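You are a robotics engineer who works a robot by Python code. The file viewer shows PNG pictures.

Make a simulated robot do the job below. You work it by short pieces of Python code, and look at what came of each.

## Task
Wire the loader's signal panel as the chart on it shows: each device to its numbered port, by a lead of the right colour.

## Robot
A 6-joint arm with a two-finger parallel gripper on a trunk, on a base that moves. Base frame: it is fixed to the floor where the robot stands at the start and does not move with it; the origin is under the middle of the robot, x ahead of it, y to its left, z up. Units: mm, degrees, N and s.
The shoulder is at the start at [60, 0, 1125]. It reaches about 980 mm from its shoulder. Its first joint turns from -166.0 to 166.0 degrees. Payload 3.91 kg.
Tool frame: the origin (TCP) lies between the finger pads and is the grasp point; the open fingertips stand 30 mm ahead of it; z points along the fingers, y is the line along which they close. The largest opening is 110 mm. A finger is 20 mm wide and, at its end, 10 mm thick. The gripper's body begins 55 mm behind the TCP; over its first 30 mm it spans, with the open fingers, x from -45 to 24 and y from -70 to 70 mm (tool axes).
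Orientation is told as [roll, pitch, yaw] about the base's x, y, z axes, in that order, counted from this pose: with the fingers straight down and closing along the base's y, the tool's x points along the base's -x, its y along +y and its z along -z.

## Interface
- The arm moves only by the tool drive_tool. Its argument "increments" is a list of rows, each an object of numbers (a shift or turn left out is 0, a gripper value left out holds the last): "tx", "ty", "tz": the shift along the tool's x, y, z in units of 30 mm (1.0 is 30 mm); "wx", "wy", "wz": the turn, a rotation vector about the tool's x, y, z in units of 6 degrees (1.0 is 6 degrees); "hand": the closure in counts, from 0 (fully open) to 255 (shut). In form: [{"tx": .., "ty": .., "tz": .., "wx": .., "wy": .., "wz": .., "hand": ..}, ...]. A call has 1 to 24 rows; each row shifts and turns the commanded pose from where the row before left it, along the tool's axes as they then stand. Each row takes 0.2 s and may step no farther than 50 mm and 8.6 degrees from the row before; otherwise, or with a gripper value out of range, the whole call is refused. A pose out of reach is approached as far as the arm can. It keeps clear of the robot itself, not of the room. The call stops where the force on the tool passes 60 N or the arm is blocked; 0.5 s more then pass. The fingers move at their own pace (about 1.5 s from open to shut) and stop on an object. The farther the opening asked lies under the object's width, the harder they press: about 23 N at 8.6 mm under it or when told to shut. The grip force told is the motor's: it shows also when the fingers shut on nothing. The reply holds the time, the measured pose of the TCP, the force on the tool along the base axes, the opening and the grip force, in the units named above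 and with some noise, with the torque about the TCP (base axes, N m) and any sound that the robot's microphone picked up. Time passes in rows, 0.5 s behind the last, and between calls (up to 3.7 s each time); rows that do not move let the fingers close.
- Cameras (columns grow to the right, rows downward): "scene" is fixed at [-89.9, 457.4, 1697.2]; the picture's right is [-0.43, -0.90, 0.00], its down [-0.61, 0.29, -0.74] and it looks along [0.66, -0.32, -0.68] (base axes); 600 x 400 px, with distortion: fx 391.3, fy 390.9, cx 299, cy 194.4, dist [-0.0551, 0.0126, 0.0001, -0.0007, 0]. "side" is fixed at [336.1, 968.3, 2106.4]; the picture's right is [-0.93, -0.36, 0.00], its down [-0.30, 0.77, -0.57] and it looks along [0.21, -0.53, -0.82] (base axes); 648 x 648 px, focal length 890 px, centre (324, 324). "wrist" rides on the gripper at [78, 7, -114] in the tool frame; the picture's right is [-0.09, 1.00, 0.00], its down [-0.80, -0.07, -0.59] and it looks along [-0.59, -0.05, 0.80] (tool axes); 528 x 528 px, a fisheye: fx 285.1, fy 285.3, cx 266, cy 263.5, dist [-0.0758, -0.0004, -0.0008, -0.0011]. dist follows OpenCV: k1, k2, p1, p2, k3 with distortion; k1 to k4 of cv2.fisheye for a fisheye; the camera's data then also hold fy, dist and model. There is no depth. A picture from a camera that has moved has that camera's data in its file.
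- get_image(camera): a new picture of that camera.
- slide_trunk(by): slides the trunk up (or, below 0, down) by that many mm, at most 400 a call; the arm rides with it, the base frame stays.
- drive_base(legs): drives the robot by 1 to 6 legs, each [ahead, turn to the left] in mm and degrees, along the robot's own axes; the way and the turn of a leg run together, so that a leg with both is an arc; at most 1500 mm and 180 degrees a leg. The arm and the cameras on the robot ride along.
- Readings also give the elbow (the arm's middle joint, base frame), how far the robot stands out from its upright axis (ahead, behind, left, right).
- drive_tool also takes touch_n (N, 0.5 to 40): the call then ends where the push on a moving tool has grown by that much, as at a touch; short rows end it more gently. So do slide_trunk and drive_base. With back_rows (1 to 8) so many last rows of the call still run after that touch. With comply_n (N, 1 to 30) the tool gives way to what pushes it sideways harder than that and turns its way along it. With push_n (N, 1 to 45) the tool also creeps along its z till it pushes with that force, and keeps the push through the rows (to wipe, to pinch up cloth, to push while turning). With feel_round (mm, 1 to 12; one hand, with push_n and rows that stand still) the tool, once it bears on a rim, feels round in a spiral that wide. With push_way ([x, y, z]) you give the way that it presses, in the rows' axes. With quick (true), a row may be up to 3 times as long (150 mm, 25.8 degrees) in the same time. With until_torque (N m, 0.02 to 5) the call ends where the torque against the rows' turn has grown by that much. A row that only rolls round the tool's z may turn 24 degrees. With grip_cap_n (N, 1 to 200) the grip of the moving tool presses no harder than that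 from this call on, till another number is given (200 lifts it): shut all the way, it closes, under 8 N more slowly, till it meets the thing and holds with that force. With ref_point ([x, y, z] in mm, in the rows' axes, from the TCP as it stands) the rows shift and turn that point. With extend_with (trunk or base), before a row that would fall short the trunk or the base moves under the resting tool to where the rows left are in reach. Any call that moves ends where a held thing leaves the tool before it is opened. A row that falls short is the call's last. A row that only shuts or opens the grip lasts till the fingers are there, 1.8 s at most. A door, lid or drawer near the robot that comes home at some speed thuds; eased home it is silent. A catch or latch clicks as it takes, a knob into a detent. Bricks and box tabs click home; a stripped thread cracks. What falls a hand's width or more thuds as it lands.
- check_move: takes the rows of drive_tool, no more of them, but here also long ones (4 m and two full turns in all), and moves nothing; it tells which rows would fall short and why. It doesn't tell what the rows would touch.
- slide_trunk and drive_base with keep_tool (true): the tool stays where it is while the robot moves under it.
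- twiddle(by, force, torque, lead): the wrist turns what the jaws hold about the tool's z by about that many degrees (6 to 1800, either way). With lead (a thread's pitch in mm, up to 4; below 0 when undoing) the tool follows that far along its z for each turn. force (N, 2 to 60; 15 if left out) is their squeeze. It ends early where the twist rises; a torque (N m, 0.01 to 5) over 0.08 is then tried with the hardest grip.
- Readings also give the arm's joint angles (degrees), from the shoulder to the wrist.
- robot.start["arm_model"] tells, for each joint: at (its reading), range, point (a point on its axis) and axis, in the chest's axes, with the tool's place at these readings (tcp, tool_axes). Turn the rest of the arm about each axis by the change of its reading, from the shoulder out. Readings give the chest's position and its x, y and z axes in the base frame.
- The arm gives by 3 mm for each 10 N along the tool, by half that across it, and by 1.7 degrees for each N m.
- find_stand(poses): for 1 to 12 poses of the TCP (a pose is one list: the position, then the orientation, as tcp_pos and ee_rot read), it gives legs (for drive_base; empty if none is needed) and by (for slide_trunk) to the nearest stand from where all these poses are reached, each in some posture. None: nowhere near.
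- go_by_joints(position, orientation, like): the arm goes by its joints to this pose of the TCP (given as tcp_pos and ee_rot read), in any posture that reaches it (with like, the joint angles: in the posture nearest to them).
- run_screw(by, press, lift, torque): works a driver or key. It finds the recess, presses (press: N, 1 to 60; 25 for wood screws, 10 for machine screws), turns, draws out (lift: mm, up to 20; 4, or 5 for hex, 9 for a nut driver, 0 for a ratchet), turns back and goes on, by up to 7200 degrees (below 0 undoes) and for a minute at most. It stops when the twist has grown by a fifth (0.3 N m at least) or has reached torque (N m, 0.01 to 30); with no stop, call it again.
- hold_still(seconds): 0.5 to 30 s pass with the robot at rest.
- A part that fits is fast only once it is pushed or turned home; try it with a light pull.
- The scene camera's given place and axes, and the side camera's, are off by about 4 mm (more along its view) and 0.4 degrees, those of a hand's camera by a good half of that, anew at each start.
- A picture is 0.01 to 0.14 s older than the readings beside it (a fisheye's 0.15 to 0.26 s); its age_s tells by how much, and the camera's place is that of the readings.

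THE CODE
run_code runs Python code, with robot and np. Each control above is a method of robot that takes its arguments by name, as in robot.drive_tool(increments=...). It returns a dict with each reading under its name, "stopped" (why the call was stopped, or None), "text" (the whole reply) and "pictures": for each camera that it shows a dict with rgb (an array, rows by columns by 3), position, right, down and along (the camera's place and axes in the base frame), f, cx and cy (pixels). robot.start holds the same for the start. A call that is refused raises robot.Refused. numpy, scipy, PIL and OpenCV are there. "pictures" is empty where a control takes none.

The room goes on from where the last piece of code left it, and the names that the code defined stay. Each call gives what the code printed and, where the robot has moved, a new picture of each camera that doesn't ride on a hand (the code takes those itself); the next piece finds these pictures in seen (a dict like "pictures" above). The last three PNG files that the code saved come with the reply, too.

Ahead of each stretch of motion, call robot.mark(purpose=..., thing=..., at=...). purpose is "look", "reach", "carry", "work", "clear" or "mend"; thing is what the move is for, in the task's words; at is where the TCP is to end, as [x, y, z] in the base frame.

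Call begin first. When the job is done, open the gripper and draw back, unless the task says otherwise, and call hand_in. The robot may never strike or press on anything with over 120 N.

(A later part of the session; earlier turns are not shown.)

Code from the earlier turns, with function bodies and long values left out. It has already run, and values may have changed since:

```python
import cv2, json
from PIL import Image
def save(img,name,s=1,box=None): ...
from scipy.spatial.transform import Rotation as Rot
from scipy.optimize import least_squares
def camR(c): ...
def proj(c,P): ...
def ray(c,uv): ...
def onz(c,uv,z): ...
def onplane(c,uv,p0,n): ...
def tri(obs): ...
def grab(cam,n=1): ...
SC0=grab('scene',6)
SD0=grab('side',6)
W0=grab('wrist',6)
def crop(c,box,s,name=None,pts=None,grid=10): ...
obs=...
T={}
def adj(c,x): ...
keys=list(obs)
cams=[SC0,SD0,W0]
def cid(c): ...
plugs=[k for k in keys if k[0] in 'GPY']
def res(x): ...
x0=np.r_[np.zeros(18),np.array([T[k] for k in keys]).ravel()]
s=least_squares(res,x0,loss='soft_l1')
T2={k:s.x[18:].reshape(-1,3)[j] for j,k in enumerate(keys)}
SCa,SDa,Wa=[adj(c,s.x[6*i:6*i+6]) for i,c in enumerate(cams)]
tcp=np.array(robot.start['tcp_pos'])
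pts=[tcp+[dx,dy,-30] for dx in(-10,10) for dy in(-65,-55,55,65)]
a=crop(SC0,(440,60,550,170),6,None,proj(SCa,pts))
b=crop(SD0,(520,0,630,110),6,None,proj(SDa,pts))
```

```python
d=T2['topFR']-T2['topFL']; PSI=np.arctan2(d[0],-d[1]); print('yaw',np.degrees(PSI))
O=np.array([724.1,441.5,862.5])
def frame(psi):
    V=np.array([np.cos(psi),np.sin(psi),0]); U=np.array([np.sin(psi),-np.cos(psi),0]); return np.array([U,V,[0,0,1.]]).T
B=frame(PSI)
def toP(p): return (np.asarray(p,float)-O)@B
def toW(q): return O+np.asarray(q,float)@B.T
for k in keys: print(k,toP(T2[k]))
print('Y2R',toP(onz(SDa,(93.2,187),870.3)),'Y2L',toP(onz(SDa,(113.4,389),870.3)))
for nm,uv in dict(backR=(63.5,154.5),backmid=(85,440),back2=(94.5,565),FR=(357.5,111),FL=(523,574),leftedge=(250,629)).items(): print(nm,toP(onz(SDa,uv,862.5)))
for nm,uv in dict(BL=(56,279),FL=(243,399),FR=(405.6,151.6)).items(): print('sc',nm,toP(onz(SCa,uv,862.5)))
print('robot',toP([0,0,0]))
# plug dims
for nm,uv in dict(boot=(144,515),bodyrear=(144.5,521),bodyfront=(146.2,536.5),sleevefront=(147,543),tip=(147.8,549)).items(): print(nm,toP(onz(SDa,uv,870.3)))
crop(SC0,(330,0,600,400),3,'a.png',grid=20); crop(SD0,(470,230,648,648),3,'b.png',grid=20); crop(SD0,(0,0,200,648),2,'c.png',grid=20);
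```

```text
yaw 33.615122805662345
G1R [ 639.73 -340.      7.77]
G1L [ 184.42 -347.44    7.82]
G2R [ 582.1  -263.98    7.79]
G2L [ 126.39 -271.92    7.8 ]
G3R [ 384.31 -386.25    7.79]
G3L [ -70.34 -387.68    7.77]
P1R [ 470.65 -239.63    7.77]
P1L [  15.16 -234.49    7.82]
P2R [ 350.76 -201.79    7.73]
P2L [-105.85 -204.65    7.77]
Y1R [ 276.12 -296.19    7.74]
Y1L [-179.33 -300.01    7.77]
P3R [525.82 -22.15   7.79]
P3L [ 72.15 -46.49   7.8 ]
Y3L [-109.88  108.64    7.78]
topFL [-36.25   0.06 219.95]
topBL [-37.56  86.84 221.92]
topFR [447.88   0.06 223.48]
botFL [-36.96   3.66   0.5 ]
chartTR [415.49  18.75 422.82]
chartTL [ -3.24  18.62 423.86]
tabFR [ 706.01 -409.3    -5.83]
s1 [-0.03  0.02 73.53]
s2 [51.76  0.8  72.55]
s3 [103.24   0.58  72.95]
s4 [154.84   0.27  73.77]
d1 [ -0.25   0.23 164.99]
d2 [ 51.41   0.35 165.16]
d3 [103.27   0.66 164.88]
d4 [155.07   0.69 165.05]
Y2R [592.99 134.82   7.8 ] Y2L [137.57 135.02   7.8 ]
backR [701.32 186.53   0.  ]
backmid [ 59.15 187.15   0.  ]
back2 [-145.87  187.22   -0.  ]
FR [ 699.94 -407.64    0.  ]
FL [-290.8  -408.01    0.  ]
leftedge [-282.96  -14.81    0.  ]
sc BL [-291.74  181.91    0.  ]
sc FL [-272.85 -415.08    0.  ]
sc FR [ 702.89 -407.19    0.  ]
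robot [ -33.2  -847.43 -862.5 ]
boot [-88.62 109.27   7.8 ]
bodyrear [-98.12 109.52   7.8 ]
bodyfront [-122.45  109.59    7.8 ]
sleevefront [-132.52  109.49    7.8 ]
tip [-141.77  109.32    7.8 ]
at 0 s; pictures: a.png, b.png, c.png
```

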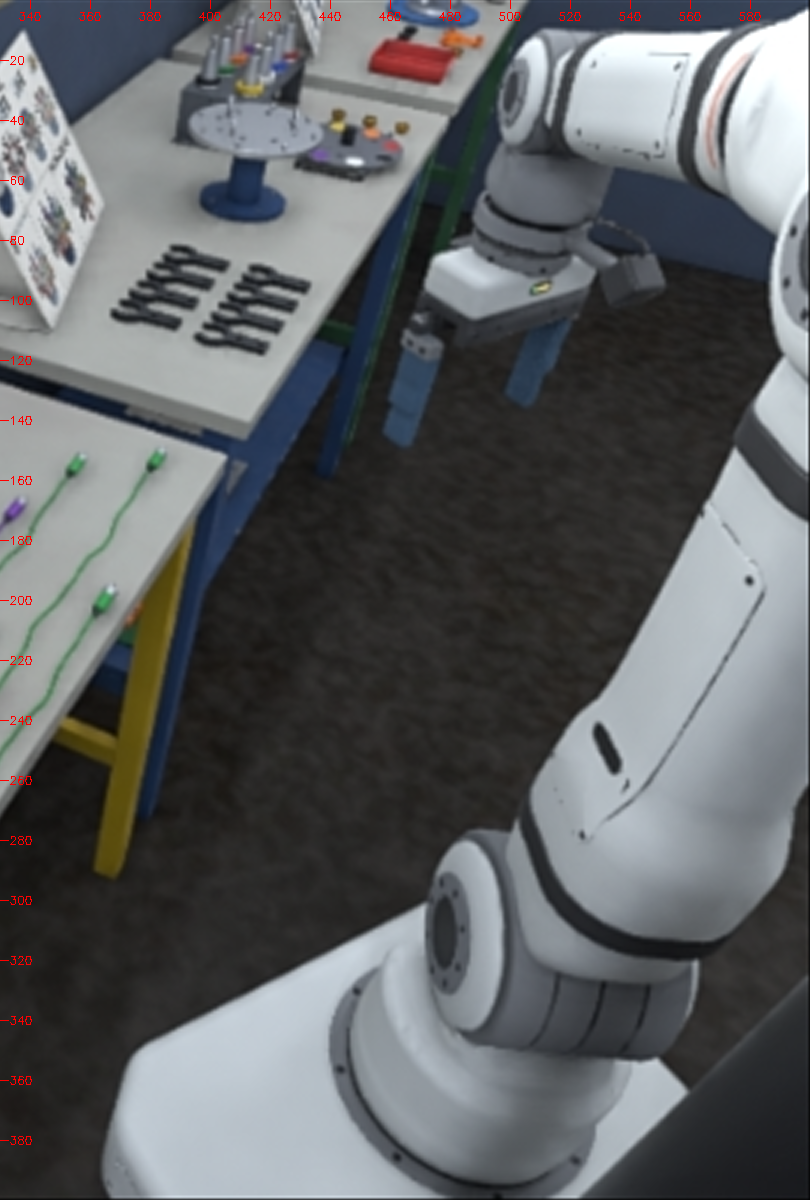

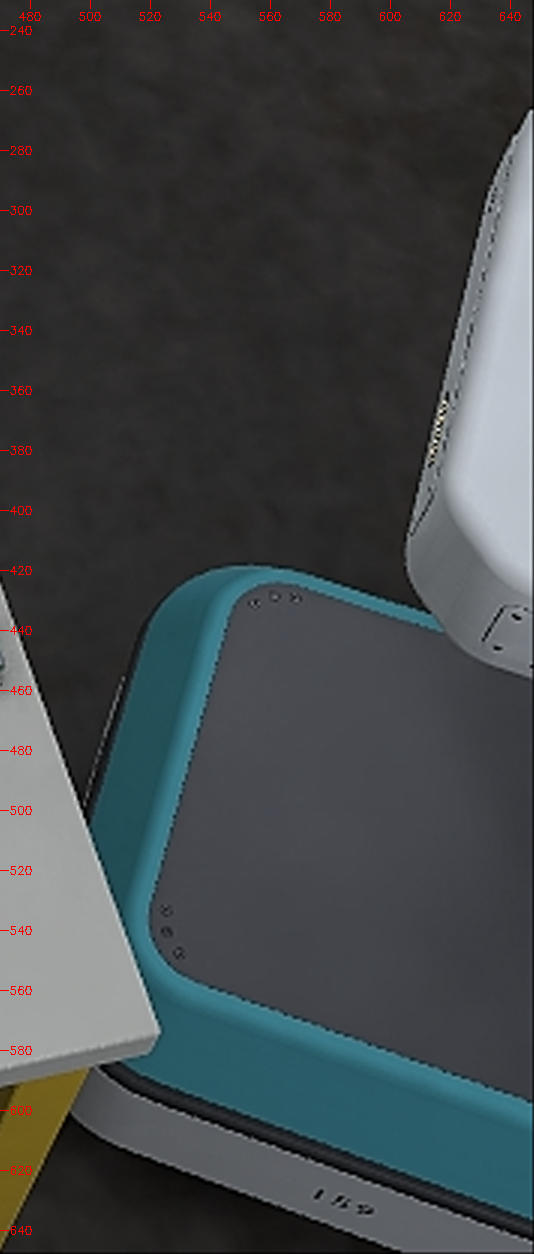

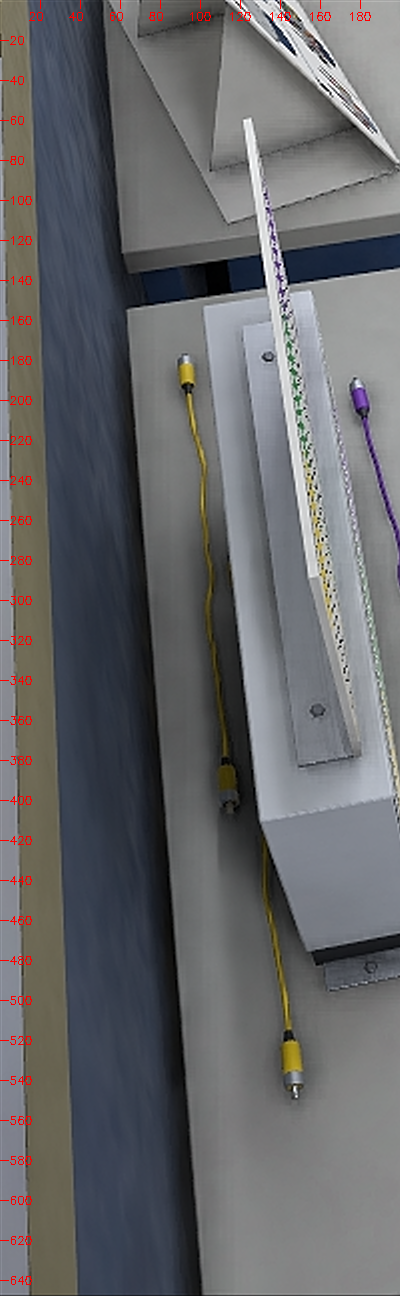

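```python
def edge_side(y):
    row=SD0['rgb'][y,0:60].astype(float); s=row[:,0]-row[:,2]
    i=np.argmin(np.diff(s)[10:])+10; return i+.5
def edge_scene(x):
    col=SC0['rgb'][:,x].astype(float); s=col[:,0]-col[:,2]
    y0=int(196-x*0.58); d=np.diff(s)[y0-15:y0+15]; return np.argmin(d)+y0-15+.5
ps=[(edge_side(y),y) for y in (10,100,200,300,400,500,640)]
pc=[(x,edge_scene(x)) for x in (3,30,60,90,120)]
print(ps,pc)
for v in (200,210,220,230,240,250,270):
    p0=toW([0,v,0]);n=B[:,1]
    print(v,np.array([toP(onplane(SDa,p,p0,n))[2] for p in ps]),np.array([toP(onplane(SCa,p,p0,n))[2] for p in pc]))
# chest front corner
print('chest',onz(SCa,(375,350),965),onz(SDa,(618,395),965),onz(SDa,(605,412),880), 'base',onz(SDa,(520,535),290),onz(SDa,(548,430),290))
def Rtool(rpy):
    return Rot.from_euler('xyz',rpy,degrees=True).as_matrix()@np.diag([-1.,1,-1])
def box_pts(b):
    return np.array([[x,y,z] for x in b[0] for y in b[1] for z in b[2]],float)
def drawbox(o,c,box,s,P,col=(255,0,0)):
    uv=(proj(c,P)-box[:2])*s
    for i in range(8):
        for j in (1,2,4):
            if i&j==0: cv2.line(o,tuple(np.int32(uv[i])),tuple(np.int32(uv[i|j])),col,1)
R0=Rtool([0,0,0]); 
HB=[((-22,24),(-70,70),(-55,-108)),((-45,-22),(-35,35),(-62,-115)),((68,112),(-15,29),(-100,-150)),((-42,42),(-42,42),(-108,-160)),((-48,48),(-48,48),(-160,-250))]
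outs=[]
for c,cc,box,sx in ((SC0,SCa,(440,0,570,170),6),(SD0,SDa,(520,0,648,170),6)):
    o=crop(c,box,sx)
    for b in HB: drawbox(o,cc,np.array(box),sx,tcp+box_pts(b)@R0.T)
    outs.append(o)
Image.fromarray(np.hstack(outs)).save('a.png')
crop(W0,(80,180,480,340),3.5,'b.png',grid=20);
```

```text
[(np.float64(14.5), 10), (np.float64(17.5), 100), (np.float64(21.5), 200), (np.float64(25.5), 300), (np.float64(29.5), 400), (np.float64(33.5), 500), (np.float64(38.5), 640)] [(3, np.float64(194.5)), (30, np.float64(177.5)), (60, np.float64(159.5)), (90, np.float64(141.5)), (120, np.float64(124.5))]
200 [288.23 290.47 288.69 287.18 285.9  284.79 286.01] [279.5  280.88 280.73 280.81 278.64]
210 [247.11 249.45 247.59 246.02 244.68 243.52 244.79] [273.11 274.5  274.34 274.43 272.23]
220 [205.99 208.42 206.49 204.85 203.46 202.25 203.58] [266.71 268.12 267.96 268.05 265.83]
230 [164.86 167.4  165.38 163.69 162.24 160.98 162.36] [260.31 261.74 261.58 261.67 259.42]
240 [123.74 126.37 124.28 122.52 121.02 119.72 121.14] [253.92 255.36 255.2  255.28 253.01]
250 [82.62 85.35 83.18 81.36 79.8  78.45 79.93] [247.52 248.98 248.81 248.9  246.61]
270 [ 0.38  3.3   0.98 -0.97 -2.65 -4.09 -2.5 ] [234.73 236.22 236.05 236.14 233.79]
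chest [164.34 178.67 965.  ] [166.09 183.61 965.  ] [166.92 163.59 880.  ] base [198.2 142.  290. ] [ 199.29 -128.77  290.  ]
at 0 s; pictures: a.png, b.png
```

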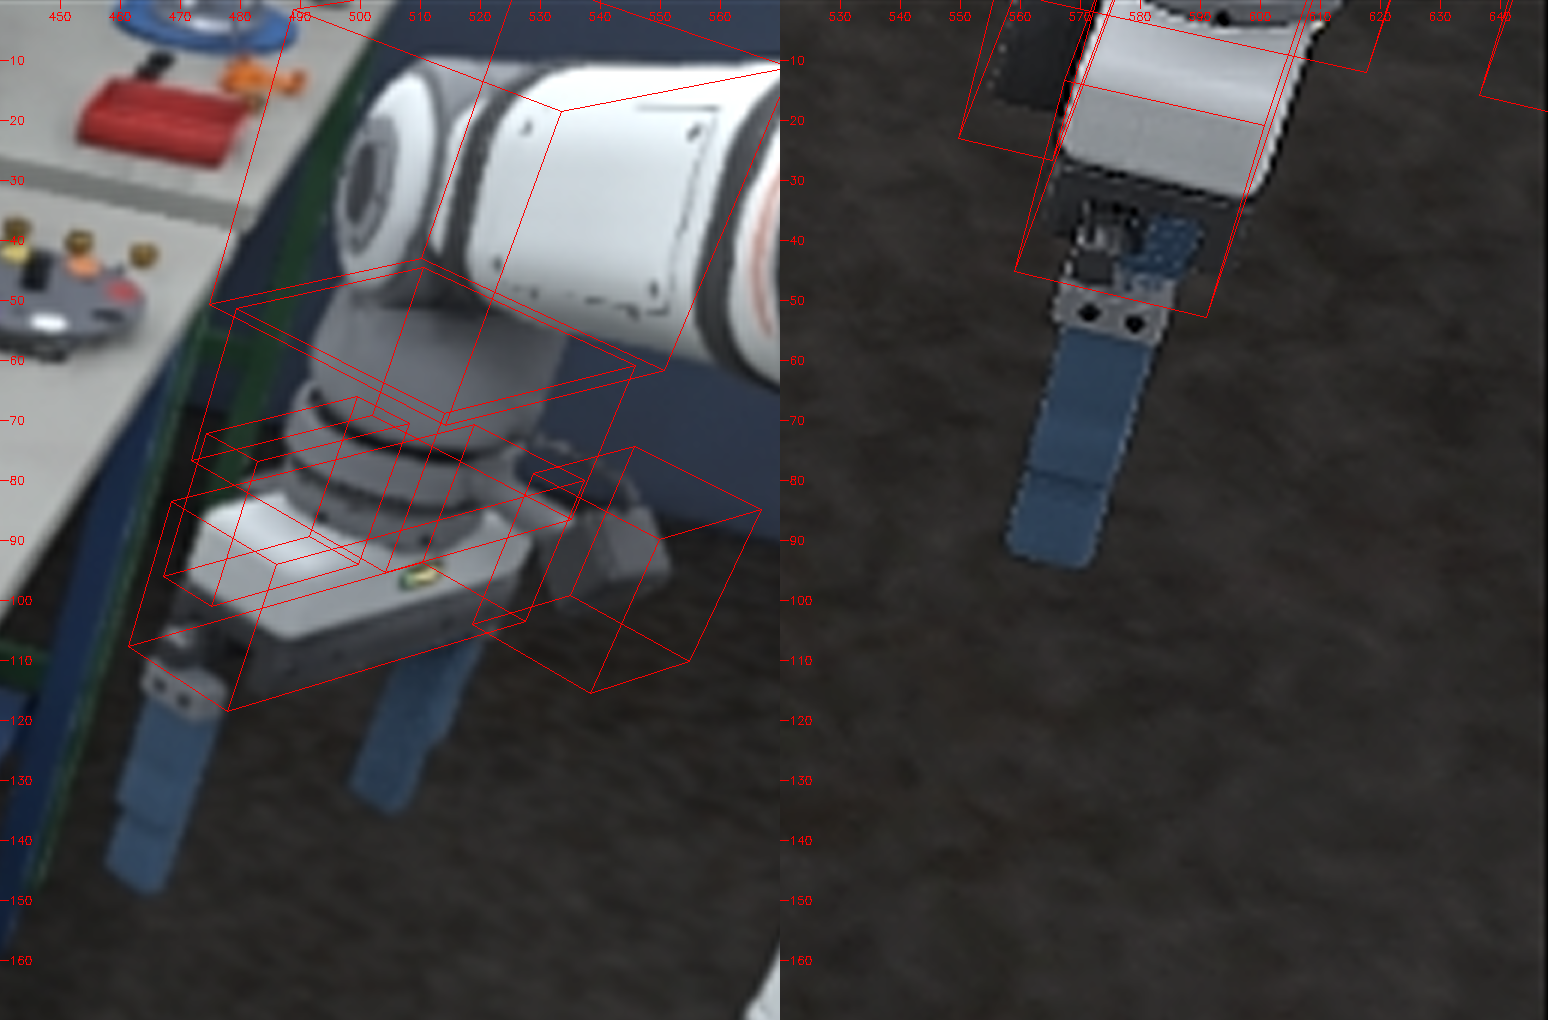

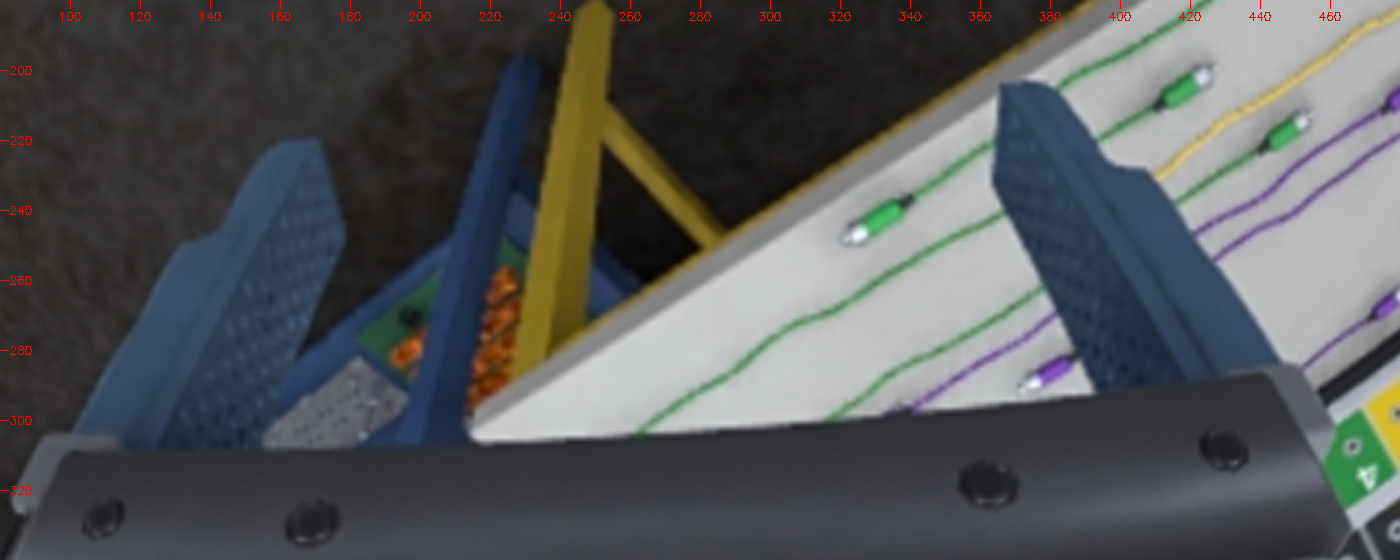

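```python
AM=robot.start['arm_model']
JI=[0,1,3,4,5,6]
AX=np.array([AM['axis'][i] for i in JI],float); AX/=np.linalg.norm(AX,axis=1)[:,None]
PT=np.array([AM['point'][i] for i in JI],float); Q0=np.array([AM['at'][i] for i in JI]); RNG=np.array([AM['range'][i] for i in JI])
TCP0=np.array(AM['tcp']); TA0=np.array(AM['tool_axes']).T
def rv(a,t):
    K=np.array([[0,-a[2],a[1]],[a[2],0,-a[0]],[-a[1],a[0],0]]); return np.eye(3)+np.sin(t)*K+(1-np.cos(t))*K@K
def fk(q):
    R=np.eye(3);p=np.zeros(3);pts=[];axs=[]
    for i in range(6):
        pts.append(R@PT[i]+p);axs.append(R@AX[i])
        Ri=rv(AX[i],np.radians(q[i]-Q0[i])); p=R@(PT[i]-Ri@PT[i])+p; R=R@Ri
    return R@TCP0+p,R@TA0,np.array(pts),np.array(axs)
def Rz(a): return rv([0,0,1],np.radians(a))
def ik(p,R,q,st,it=60):
    # st=(x,y,heading,chest z)
    Rc=Rz(st[2]); pc=Rc.T@(p-np.array([st[0],st[1],st[3]])); Rt=Rc.T@R; q=np.array(q,float)
    for k in range(it):
        t,Rr,pts,axs=fk(q); e=np.r_[pc-t,200*Rot.from_matrix(Rt@Rr.T).as_rotvec()]
        if np.linalg.norm(e)<0.05: break
        J=np.vstack([np.cross(axs,t-pts).T,200*axs.T])
        dq=np.degrees(J.T@np.linalg.solve(J@J.T+25*np.eye(6),e)); m=np.abs(dq).max()
        q=np.clip(q+dq*min(1,20/m),RNG[:,0],RNG[:,1])
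    return q,np.linalg.norm(e),pts@Rc.T+np.array([st[0],st[1],st[3]])
def stand(u,v,hd=0,z=1124.5):
    w=toW([u,v,0]); return (w[0],w[1],np.degrees(PSI)+hd,z)
RP=7.75
def handR(ang,th,roll=0,pitch=0):
    # plug points at angle ang (deg, from +v, to the left positive); th: hand leans back over the cable; roll about the plug's axis (+ leans to the plug's right)
    a=np.radians(ang); d=B@np.array([-np.sin(a),np.cos(a),0]); up=np.array([0,0,1.])
    if pitch: d,up=d*np.cos(np.radians(pitch))+up*np.sin(np.radians(pitch)),up*np.cos(np.radians(pitch))-d*np.sin(np.radians(pitch))
    up=rv(d,np.radians(roll))@up; t=np.radians(th)
    z=d*np.sin(t)-up*np.cos(t); x=-d*np.cos(t)-up*np.sin(t); return np.array([x,np.cross(z,x),z]).T
def gp(th,depth=6.7):
    # middle of the chord that the plug's axis cuts through the pad, tool frame
    t=np.radians(th)
    A=np.array([10,0,30-depth/np.cos(t)]); 
    L=min(depth/max(np.tan(t),1e-3)+depth*np.tan(t),20/np.cos(t))
    return A+np.array([-np.cos(t),0,np.sin(t)])*L/2
def cyl(r,z0,z1,n=16,m=5): return np.array([[r*np.cos(a),r*np.sin(a),z] for a in np.linspace(0,2*np.pi,n,endpoint=False) for z in np.linspace(z0,z1,m)])
def boxs(b,step=12):
    g=[np.linspace(lo,hi,max(2,int(abs(hi-lo)/step)+1)) for lo,hi in b]
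    P=np.array(np.meshgrid(*g)).reshape(3,-1).T
    k=sum(((P[:,i]==g[i][0])|(P[:,i]==g[i][-1])) for i in range(3)); return P[k>0]
HANDP=np.vstack([boxs(((-22,24),(-68,68),(-55,-108))),boxs(((-45,-22),(-35,35),(-65,-115))),boxs(((68,104),(-9,23),(-105,-142))),cyl(42,-108,-205),boxs(((-10,10),(-30,30),(-55,5)))])
OBS={'panel':((-37,448),(0,87),(0,222)),'chart':((-3,416),(15,23),(222,424)),'wall':((-2000,2000),(202,400),(-900,2000)),'table':((-291,701),(-408,187),(-60,0))}
def dbox(P,b):
    b=np.array(b,float); d=np.maximum(b[:,0]-P,P-b[:,1]); return np.linalg.norm(np.maximum(d,0),axis=1)+np.minimum(d.max(1),0)
def clear(p,R,pts=None,obs=None):
    P=toP(p+HANDP@R.T); out={}
    for k,b in (obs or OBS).items():
        out[k]=dbox(P,b).min() if k!='table' else dbox(P[HANDP[:,2]<-40],b).min()
        if pts is not None:
            s=np.linspace(0,1,20)[:,None]
            F=toP(pts[4]+(pts[3]-pts[4])*s); F2=toP(pts[2]+(pts[3]-pts[2])*s); F3=toP(pts[1]+(pts[2]-pts[1])*s)
            out['arm_'+k]=min(dbox(F,b).min()-52,dbox(F2,b).min()-65,dbox(F3,b).min()-65)
    return out
def pose_at(q,ang,th,roll=0,depth=6.7):
    R=handR(ang,th,roll); return toW(q)-R@gp(th,depth),R
print(np.linalg.norm(PT[2]-PT[1]),np.linalg.norm(PT[4]-PT[2]))
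PL={k:toP(T2[k]) for k in plugs}; PL['Y2R']=np.array([593,135,7.8])
for st_ in [(230,-760,0,1124.5),(230,-720,0,1124.5)]:
    st=stand(*st_); print(st_)
    for k,q in PL.items():
        if k[:2] in('Y2','Y3','P3'): continue
        p,R=pose_at(q,90 if k[2]=='L' else -90,30); qq,e,pts=ik(p,R,[0,10,100,0,70,0],st); print(k,qq.round(),round(e,1))
    for i in (0,4,8):
        for z in (73,165):
            p,R=pose_at([51.6*i,-23,z],0,30); qq,e,pts=ik(p,R,[0,10,100,0,70,0],st); print(i,z,qq.round(),round(e,1))
```

```text
401.750108898554 371.907690159803
(230, -760, 0, 1124.5)
G1R [ 40.  41. 117. -85.  23. 131.] 0.0
G1L [  11.   35.  135.   64.   33. -163.] 0.0
G2R [ 29.  43. 111. -70.  28. 125.] 0.0
G2L [   1.   39.  124.   61.   35. -148.] 0.0
G3R [  8.  33. 142. -90.  30. 171.] 0.0
G3L [ -31.   35.  135.  103.   26. -160.] 0.0
P1R [ 16.  42. 115. -65.  32. 134.] 0.0
P1L [ -12.   42.  115.   63.   33. -135.] 0.0
P2R [  1.  44. 111. -53.  38. 136.] 0.0
P2L [ -24.   47.  102.   59.   32. -117.] 0.0
Y1R [ -9.  38. 127. -58.  36. 153.] 0.0
Y1L [ -37.   44.  111.   75.   25. -123.] 0.0
0 73 [-22.  47.  87. -33.  20.  50.] 0.0
0 165 [-22.  40.  85. -23.  29.  40.] 0.0
4 73 [-2. 42. 97. -7. 10.  9.] 0.0
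4 165 [-2. 34. 95. -3. 21.  5.] 0.0
8 73 [ 18.  45.  91.  31.  17. -46.] 0.0
8 165 [ 18.  37.  89.  20.  26. -34.] 0.0
(230, -720, 0, 1124.5)
G1R [ 43.  39. 122. -97.  22. 141.] 0.0
G1L [  12.   33.  142.   70.   31. -171.] 0.0
G2R [ 31.  41. 117. -79.  26. 133.] 0.0
G2L [   1.   36.  131.   68.   33. -155.] 0.0
G3R [   9.   32.  147. -100.   30.  172.] 35.8
G3L [ -35.   34.  140.  115.   27. -169.] 0.0
P1R [ 17.  39. 122. -73.  30. 141.] 0.0
P1L [ -13.   39.  122.   71.   31. -143.] 0.0
P2R [  1.  41. 118. -59.  36. 142.] 0.0
P2L [ -26.   44.  109.   66.   29. -124.] 0.0
Y1R [-10.  36. 134. -63.  34. 160.] 0.0
Y1L [ -39.   41.  117.   85.   23. -131.] 0.0
0 73 [-24.  43.  96. -42.  18.  61.] 0.0
0 165 [-24.  35.  94. -27.  26.  46.] 0.0
4 73 [ -3.  38. 106. -12.   6.  15.] 0.0
4 165 [ -3.  29. 104.  -4.  17.   6.] 0.0
8 73 [ 19.  41. 100.  42.  14. -58.] 0.0
8 165 [ 19.  33.  97.  25.  23. -40.] 0.0
at 0 s; pictures: none, as the robot has not moved
```

```python
for st_ in [(230,-780,0,1000),(230,-780,0,900),(230,-740,0,900)]:
    st=stand(*st_); print(st_)
    for k,q in PL.items():
        if k[:2] in('Y2','Y3','P3'): continue
        p,R=pose_at(q,90 if k[2]=='L' else -90,30); qq,e,pts=ik(p,R,[0,10,100,0,70,0],st); print(k,qq.round(),round(e,1),round(clear(p,R,pts)['arm_table']))
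    for i in (0,4,8):
        for z in (73,165):
            p,R=pose_at([51.6*i,-23,z],0,30); qq,e,pts=ik(p,R,[0,10,100,0,70,0],st); print(i,z,qq.round(),round(e,1))
def fmt(c): return {k:round(v) for k,v in c.items() if v<40}
print('P3R')
st=stand(230,-780,0,950)
for th in (20,25,30):
  for yaw in (0,10,20):
    for roll in (0,6,10):
        p,R=pose_at(PL['P3R'],-90+3+yaw,th,roll,5); qq,e,pts=ik(p,R,[0,10,100,0,70,0],st); print(th,yaw,roll,qq.round(),round(e,1),fmt(clear(p,R,pts)))
```

```text
(230, -780, 0, 1000)
G1R [ 38.  28. 113. -52.  30.  96.] 0.0 158
G1L [  10.   18.  132.   43.   46. -135.] 0.0 158
G2R [ 28.  31. 107. -48.  37. 100.] 0.0 158
G2L [   1.   24.  119.   44.   46. -125.] 0.0 158
G3R [  7.  13. 139. -55.  38. 130.] 0.0 158
G3L [ -29.   18.  131.   61.   30. -115.] 0.0 158
P1R [ 15.  29. 110. -46.  42. 111.] 0.0 158
P1L [ -12.   29.  111.   46.   43. -113.] 0.0 158
P2R [  1.  32. 106. -41.  50. 118.] 0.0 158
P2L [-23.  36.  97.  43.  42. -98.] 0.0 158
Y1R [ -9.  23. 123. -42.  48. 131.] 0.0 158
Y1L [-35.  31. 107.  48.  33. -94.] 0.0 158
0 73 [-21.  40.  79. -19.  34.  35.] 0.0
0 165 [-21.  36.  72. -15.  45.  29.] 0.0
4 73 [-2. 34. 89. -3. 27.  4.] 0.0
4 165 [-2. 29. 83. -2. 38.  3.] 0.0
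8 73 [ 17.  38.  83.  17.  32. -29.] 0.0
8 165 [ 17.  33.  76.  13.  43. -25.] 0.0
(230, -780, 0, 900)
G1R [ 38.  19. 108. -38.  40.  79.] 0.0 158
G1L [  10.    6.  126.   35.   59. -122.] 0.0 158
G2R [ 28.  23. 102. -38.  47.  87.] 0.0 158
G2L [   1.   15.  115.   36.   57. -113.] 0.0 158
G3R [  7.   1. 133. -40.  50. 110.] 0.0 158
G3L [-29.   6. 126.  43.  40. -92.] 0.0 158
P1R [ 15.  21. 106. -38.  52.  99.] 0.0 158
P1L [ -12.   21.  106.   38.   53. -101.] 0.0 158
P2R [  1.  23. 102. -35.  60. 109.] 0.0 158
P2L [-23.  29.  93.  36.  52. -88.] 0.0 158
Y1R [ -9.  12. 118. -35.  60. 120.] 0.0 158
Y1L [-35.  23. 102.  37.  43. -80.] 0.0 158
0 73 [-21.  35.  71. -15.  46.  29.] 0.0
0 165 [-21.  34.  58. -12.  60.  25.] 0.0
4 73 [-2. 29. 82. -2. 39.  3.] 0.0
4 165 [-2. 27. 71. -1. 52.  3.] 0.0
8 73 [ 17.  33.  75.  12.  44. -24.] 0.0
8 165 [ 17.  31.  63.  10.  57. -21.] 0.0
(230, -740, 0, 900)
G1R [ 41.  15. 114. -39.  37.  78.] 0.0 158
G1L [  11.    1.  132.   35.   58. -123.] 0.0 158
G2R [ 30.  19. 109. -39.  44.  87.] 0.0 158
G2L [   1.   10.  121.   37.   56. -115.] 0.0 158
G3R [  8.  -5. 139. -41.  49. 110.] 0.0 158
G3L [-33.   2. 131.  43.  38. -90.] 0.0 158
P1R [ 16.  16. 113. -39.  49.  99.] 0.0 158
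P1L [ -13.   16.  113.   39.   51. -102.] 0.0 158
P2R [  1.  18. 109. -36.  58. 110.] 0.0 158
P2L [-25.  24. 100.  37.  48. -88.] 0.0 158
Y1R [-10.   7. 125. -35.  59. 121.] 0.0 158
Y1L [-38.  19. 108.  38.  40. -79.] 0.0 158
0 73 [-23.  30.  81. -17.  43.  32.] 0.0
0 165 [-23.  28.  69. -14.  56.  28.] 0.0
4 73 [-2. 23. 91. -2. 36.  4.] 0.0
4 165 [-2. 20. 81. -2. 49.  3.] 0.0
8 73 [ 19.  27.  84.  14.  41. -27.] 0.0
8 165 [ 19.  25.  74.  11.  53. -23.] 0.0
P3R
20 0 0 [ 18.  58.  45. -20.  71.  75.] 0.0 {'panel': -8, 'arm_panel': -25, 'chart': 14, 'arm_chart': 1}
20 0 6 [ 18.  53.  54. -19.  61.  77.] 0.0 {'panel': 5, 'arm_panel': -3, 'chart': 31, 'arm_chart': 21}
20 0 10 [ 19.  50.  60. -18.  55.  79.] 0.0 {'panel': 9, 'arm_panel': 12, 'arm_chart': 35}
20 10 0 [ 18.  55.  50. -19.  65.  66.] 0.0 {'panel': -2, 'arm_panel': -12, 'chart': 23, 'arm_chart': 13}
20 10 6 [ 19.  51.  58. -17.  56.  67.] 0.0 {'panel': 1, 'arm_panel': 10, 'arm_chart': 35}
20 10 10 [ 20.  49.  63. -15.  50.  67.] 0.0 {'panel': 3, 'arm_panel': 25}
20 20 0 [ 19.  52.  55. -17.  60.  55.] 0.0 {'panel': -10, 'arm_panel': 1, 'chart': 36, 'arm_chart': 26}
20 20 6 [ 20.  49.  61. -13.  52.  55.] 0.0 {'panel': -3, 'arm_panel': 23}
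20 20 10 [ 21.  47.  65. -11.  47.  54.] 0.0 {'panel': 3, 'arm_panel': 38}
25 0 0 [ 16.  56.  48. -25.  69.  79.] 0.0 {'panel': -12, 'arm_panel': -25, 'chart': 10, 'arm_chart': -7}
25 0 6 [ 17.  52.  57. -25.  59.  82.] 0.0 {'panel': 0, 'arm_panel': -3, 'chart': 26, 'arm_chart': 14}
25 0 10 [ 17.  50.  62. -25.  53.  85.] 0.0 {'panel': 0, 'arm_panel': 12, 'arm_chart': 29}
25 10 0 [ 17.  53.  55. -25.  62.  70.] 0.0 {'panel': -11, 'arm_panel': -9, 'chart': 19, 'arm_chart': 9}
25 10 6 [ 18.  50.  62. -23.  53.  72.] 0.0 {'panel': -8, 'arm_panel': 13, 'arm_chart': 31}
25 10 10 [ 18.  48.  66. -22.  47.  73.] 0.0 {'panel': -6, 'arm_panel': 27}
25 20 0 [ 18.  51.  60. -23.  55.  60.] 0.0 {'panel': -13, 'arm_panel': 7, 'chart': 36, 'arm_chart': 26}
25 20 6 [ 19.  48.  65. -20.  47.  61.] 0.0 {'panel': -4, 'arm_panel': 27}
25 20 10 [ 20.  46.  69. -18.  42.  60.] 0.0 {'panel': 0}
30 0 0 [ 15.  56.  51. -31.  66.  83.] 0.0 {'panel': -15, 'arm_panel': -24, 'chart': 11, 'arm_chart': -8}
30 0 6 [ 15.  52.  59. -32.  58.  88.] 0.0 {'panel': -9, 'arm_panel': -3, 'chart': 24, 'arm_chart': 13}
30 0 10 [ 16.  49.  64. -33.  52.  91.] 0.0 {'panel': -9, 'arm_panel': 11, 'chart': 38, 'arm_chart': 27}
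30 10 0 [ 16.  52.  58. -31.  58.  75.] 0.0 {'panel': -19, 'arm_panel': -5, 'chart': 22, 'arm_chart': 11}
30 10 6 [ 16.  49.  65. -31.  50.  79.] 0.0 {'panel': -14, 'arm_panel': 16, 'arm_chart': 32}
30 10 10 [ 17.  47.  69. -31.  45.  81.] 0.0 {'panel': -9, 'arm_panel': 30}
30 20 0 [ 16.  49.  64. -30.  51.  66.] 0.0 {'panel': -13, 'arm_panel': 14, 'arm_chart': 30}
30 20 6 [ 18.  46.  69. -28.  43.  68.] 0.0 {'panel': -5, 'arm_panel': 33}
30 20 10 [ 18.  45.  72. -26.  38.  69.] 0.0 {'panel': -2}
at 0 s; pictures: none, as the robot has not moved
```

```python
from scipy.spatial.transform import Slerp
from scipy.interpolate import CubicSpline
LAST=dict(robot.start); LOG=[]
def upd(r,show=True):
    global LAST
    LAST=r; LOG.append({k:v for k,v in r.items() if k!='pictures'})
    if show: print('stop:',r['stopped'],'| P',toP(r['tcp_pos']),'rot',r['ee_rot'],'F(uvz)',np.array(r['ft_force'])@B,'w',r['width'],r['gripper_force'],'q',r['joint angles'])
    extra=[l for l in r['text'].split('\n') if l.split(':')[0] not in ('t','tcp_pos','ee_rot','ft_force','wrist_torque','width','gripper_force','joint angles','elbow','trunk travel left (down, up)','robot x, y, heading','stands out','chest position','chest axes')]
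    if extra and show: print('   ',extra)
    return r
def cur(): return np.array(LAST['tcp_pos'],float),Rtool(LAST['ee_rot'])
def curst():
    c=LAST['chest position']; return (c[0],c[1],LAST['robot x, y, heading'][2],c[2])
def curq(): return np.array(LAST['joint angles'])[JI]
def simlegs(legs,x=0,y=0,h=0):
    for a,t in legs:
        tr=np.radians(t); ch=a if abs(tr)<1e-9 else 2*a/tr*np.sin(tr/2)
        x+=ch*np.cos(np.radians(h)+tr/2); y+=ch*np.sin(np.radians(h)+tr/2); h+=t
    return np.array([x,y,h])
tg=stand(260,-740)
f=lambda z:simlegs([[70,-z[0]],[z[1],0],[90,z[0]+tg[2]]])[:2]-np.array(tg[:2])
z=least_squares(f,[45,180]).x; legs=[[70,float(-z[0])],[float(z[1]),0],[90,float(z[0]+tg[2])]]; print(tg,legs)
end=np.array([tg[0],tg[1],1241])+Rz(tg[2])@np.array([377,-205,0])
robot.mark(purpose='reach',thing='purple lead by the panel',at=[float(v) for v in end.round()])
r=upd(robot.drive_base(legs=legs)); print(r['text'])
```

```text
(np.float64(251.78534757886683), np.float64(-184.69395486406938), np.float64(33.615122805662345), 1124.5) [[70, -52.1304752336992], [179.65479701257107, 0], [90, 85.74559803936154]]
stop: None | P [ 490.15 -373.03  380.2 ] rot [0.1, -0.1, 31.0] F(uvz) [-0.42 -0.08  0.3 ] w 110.2 0.0 q [33.0, -3.4, 0.0, 111.5, 0.1, 71.9, -33.0]
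t: 8.1
tcp_pos: [684.8, -173.2, 1242.7]
ee_rot: [0.1, -0.1, 31.0]
ft_force: [-0.3, 0.3, 0.3]
wrist_torque: [0.0, 0.0, 0.04]
width: 110.2
gripper_force: 0.0
joint angles: [33.0, -3.4, 0.0, 111.5, 0.1, 71.9, -33.0]
elbow: [319.9, -162.4, 1528.0]
trunk travel left (down, up): [-550.0, 60.0]
robot x, y, heading: [255.9, -192.8, 30.9]
stands out: [430.0, 260.0, 263.0, 275.0]
chest position: [256.0, -192.1, 1125.5]
chest axes: [[0.8566, 0.516, 0.0002], [-0.516, 0.8566, -0.0003], [-0.0003, 0.0002, 1.0]]
at 8 s; pictures: scene, side
```

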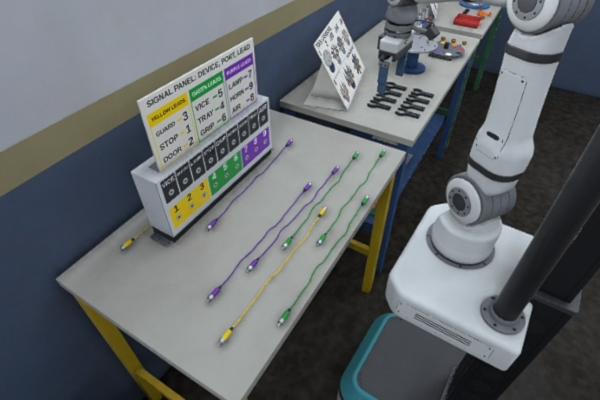

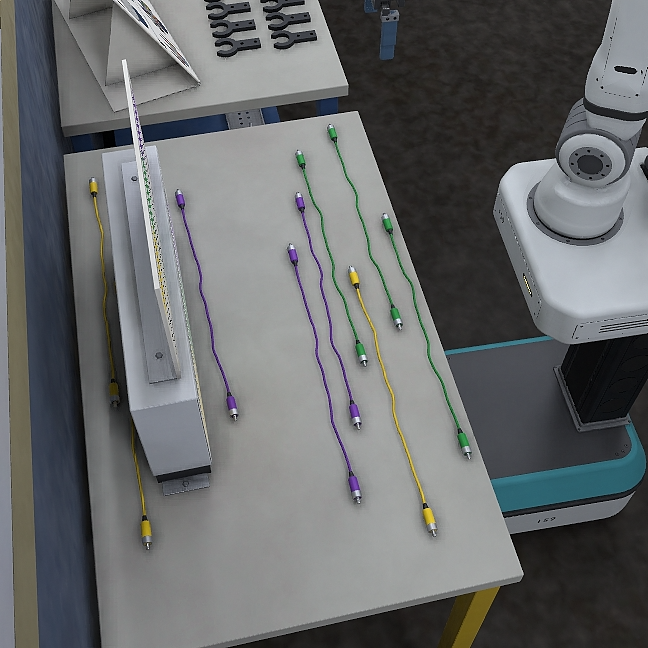

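```python
def wgrab(n=1):
    p=grab('wrist',n); p['tcp'],p['R']=cur(); return p
W1=wgrab(2)
p,R=cur()
robot.mark(purpose='reach',thing='purple lead by the panel',at=[float(p[0]),float(p[1]),float(p[2]-165)])
r=upd(robot.slide_trunk(by=-165)); print(r['chest position'])
W2=wgrab(2)
save(W1['rgb'],'a.png',2); save(W2['rgb'],'b.png',2)
for W in (W1,W2):
    print((W['position']-W['tcp'])@W['R'], (W['R'].T@camR(W)).T.round(4).tolist())
for i in range(3): print(robot.get_image(camera='wrist')['pictures']['wrist']['position'])
```

```text
stop: None | P [ 489.79 -373.75  216.1 ] rot [0.1, -0.1, 31.0] F(uvz) [ 0.03  0.22 -0.4 ] w 110.2 0.1 q [33.0, -3.4, 0.0, 111.3, 0.1, 72.0, -33.0]
[256.1, -193.1, 960.0]
[  78.29    6.65 -114.83] [[-0.0869, 0.9962, -0.0003], [-0.8008, -0.07, -0.5948], [-0.5926, -0.0515, 0.8039]]
[  77.28    6.97 -112.92] [[-0.0856, 0.9963, 0.0011], [-0.8011, -0.0682, -0.5947], [-0.5924, -0.0517, 0.804]]
[ 614.1 -207.4 1191.4]
[ 614.1 -207.4 1191.4]
[ 614.1 -207.4 1191.4]
at 11 s; pictures: scene, side, a.png, b.png
```

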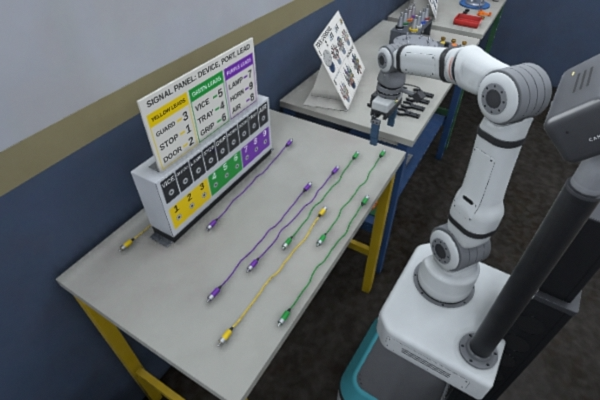

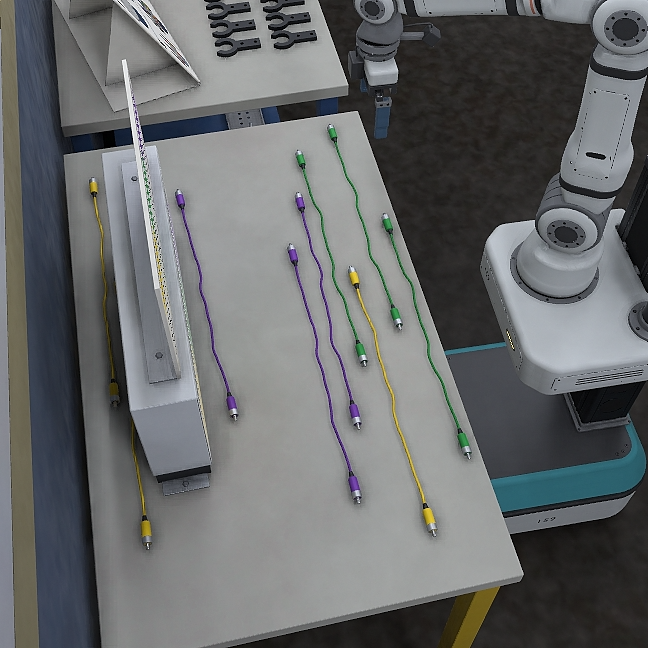

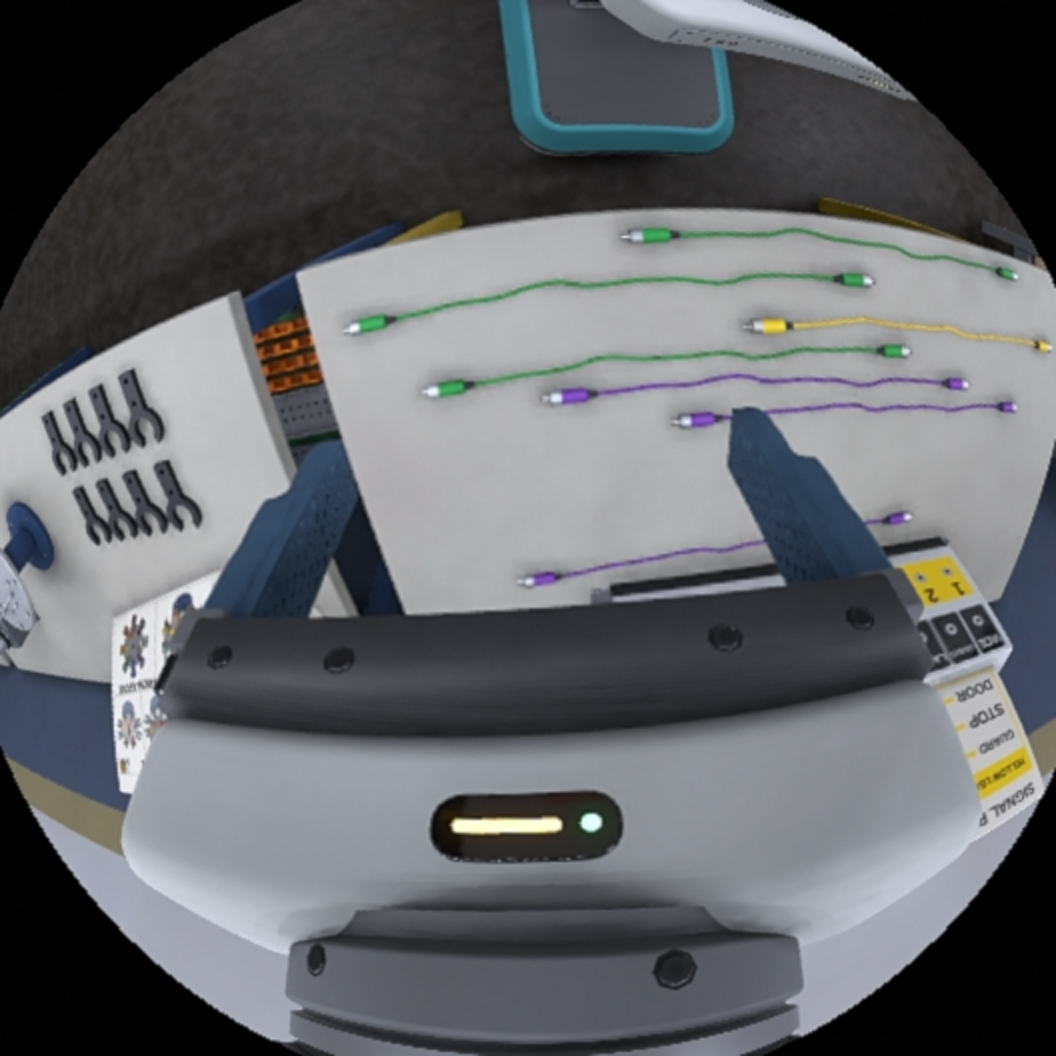

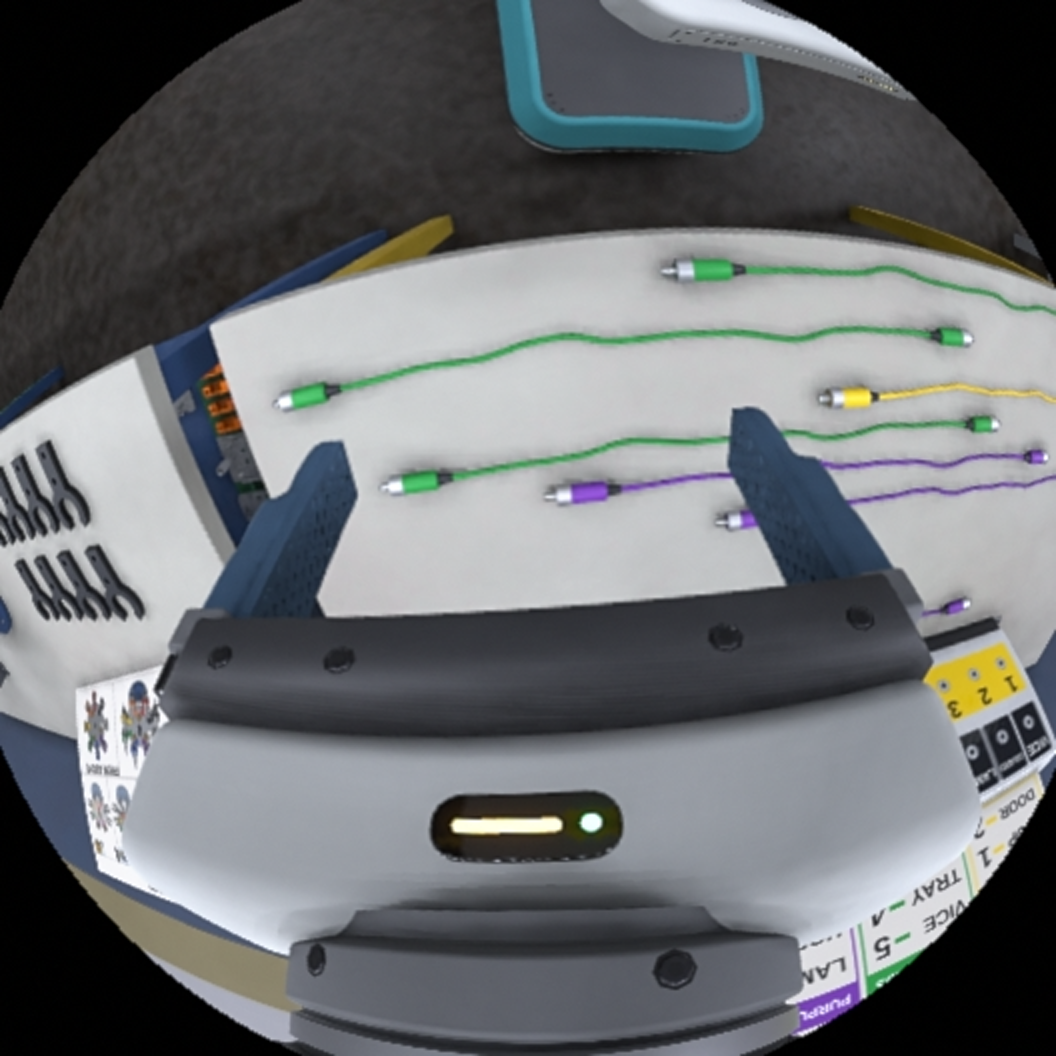

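```python
def cscore(img,col):
    f=img.astype(np.float32); r,g,b=f[...,0],f[...,1],f[...,2]; s=r+g+b+30
    if col=='G': return (g-np.maximum(r,b))/s
    if col=='P': return (np.minimum(r,b)-g)/s
    return (np.minimum(r,g)-b)/s
def blob(c,P,col,S=6,dbg=False):
    uv=proj(c,P)[0]; 
    d=np.asarray(P)-c['position']; sc=c['f']/np.linalg.norm(d)   # px per mm
    h=max(10,int(26*sc)); box=(uv[0]-h,uv[1]-h,uv[0]+h,uv[1]+h)
    o=crop(c,box,S,grid=0); s=cscore(o,col)
    th=0.5*np.percentile(s[s>0.5*s.max()],60)
    m=(s>th).astype(np.uint8)
    m=cv2.morphologyEx(m,cv2.MORPH_CLOSE,cv2.getStructuringElement(cv2.MORPH_ELLIPSE,(int(2*sc*S)|1,)*2))
    k=int(8*sc*S)|1; m=cv2.morphologyEx(m,cv2.MORPH_OPEN,cv2.getStructuringElement(cv2.MORPH_ELLIPSE,(k,k)))
    n,lab,stt,cen=cv2.connectedComponentsWithStats(m)
    if n<2: return None
    i=1+np.argmin(np.linalg.norm(cen[1:]-h*S,axis=1))
    return cen[i]/S+np.array(box[:2])
views={'SC':SC0,'SD':SD0,'W0':W0,'W1':W1,'W2':W2}
W0['tcp']=np.array(robot.start['tcp_pos']);W0['R']=Rtool(robot.start['ee_rot'])
vis={'SC':plugs,'SD':plugs+['Y2R','Y2L'],'W0':['G3R','G3L','G1L','G2L','Y1L','P1L','P2L','P3L'],
 'W1':['G1R','G1L','G2R','G2L','G3R','G3L','P1R','P1L','P2R','P2L','Y1R','P3R','P3L'],'W2':['G1R','G1L','G2R','G2L','G3R','P1R','P1L','Y1R','P3L']}
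T2['Y2R']=toW([593,135,7.8]);T2['Y2L']=toW([137.6,135,7.8])
OB=[]
for v,ks in vis.items():
    c={'SC':SCa,'SD':SDa}.get(v,views[v])
    for k in ks:
        uv=blob(c,T2[k],k[0])
        if uv is None: print('none',v,k); continue
        OB.append((v,k,uv)); print(v,k,(uv-proj(c,T2[k])[0]).round(1),end='; ')
    print()
crop(W2,(320,115,390,155),14,'a.png',grid=5)
crop(W2,(265,225,335,265),14,'b.png',grid=5)
sd=grab('side',3); crop(sd,(335,0,455,150),8,'c.png');
```

```text
SC G1R [-0.1  0.4]; SC G1L [ 0.5 -0.6]; SC G2R [-0.4  0.4]; SC G2L [ 0.3 -0.5]; SC G3R [0.  0.3]; SC G3L [ 0.2 -0.2]; SC P1R [-0.1  0.3]; SC P1L [ 0.4 -0.3]; SC P2R [-0.3  0.6]; SC P2L [ 0.3 -0.2]; SC Y1R [-0.1  0.6]; SC Y1L [0.2 0. ]; SC P3R [-0.2  0.1]; SC P3L [ 0.1 -0.1]; SC Y3L [ 0.3 -0.1]; 
SD G1R [ 0.3 -0.1]; SD G1L [-0.6 -0.6]; SD G2R [-0.   0.2]; SD G2L [-0.7 -0.5]; SD G3R [-0.1  0.2]; SD G3L [-0.6  0.1]; SD P1R [ 0.  -0.1]; SD P1L [-0.7 -0.6]; SD P2R [0.2 0.6]; SD P2L [-0.8 -0.3]; SD Y1R [0.3 0.5]; SD Y1L [-0.8  0.1]; SD P3R [-0.4 -0.3]; SD P3L [-0.7 -0.4]; SD Y3L [-0.6 -0.5]; SD Y2R [-0.   0.1]; SD Y2L [-0.2 -0.5]; 
W0 G3R [ 1.9 -0.1]; W0 G3L [ 1.3 -0.1]; W0 G1L [1.3 0.3]; W0 G2L [1.5 0.1]; W0 Y1L [0.9 0. ]; W0 P1L [ 1.3 -0.1]; W0 P2L [ 1.1 -0.1]; W0 P3L [ 1.3 -0.1]; 
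W1 G1R [0.3 0.3]; W1 G1L [1.5 0.1]; W1 G2R [1.4 0.6]; W1 G2L [1.7 0.1]; W1 G3R [ 1.8 -0.1]; W1 G3L [1.6 0. ]; W1 P1R [1.6 0.4]; W1 P1L [1.6 0. ]; W1 P2R [2.9 0.1]; W1 P2L [1.6 0. ]; W1 Y1R [ 2.9 -0.2]; W1 P3R [1.5 0.8]; W1 P3L [1.7 0.3]; 
W2 G1R [0.3 0.7]; W2 G1L [ 1.3 -0.1]; W2 G2R [1.7 0.6]; W2 G2L [ 1.3 -0.3]; W2 G3R [2.2 0.2]; W2 P1R [1.7 0.1]; W2 P1L [ 1.2 -0.6]; W2 Y1R [ 3.  -0.6]; W2 P3L [ 1.5 -0.6];
at 11 s; pictures: a.png, b.png, c.png
```

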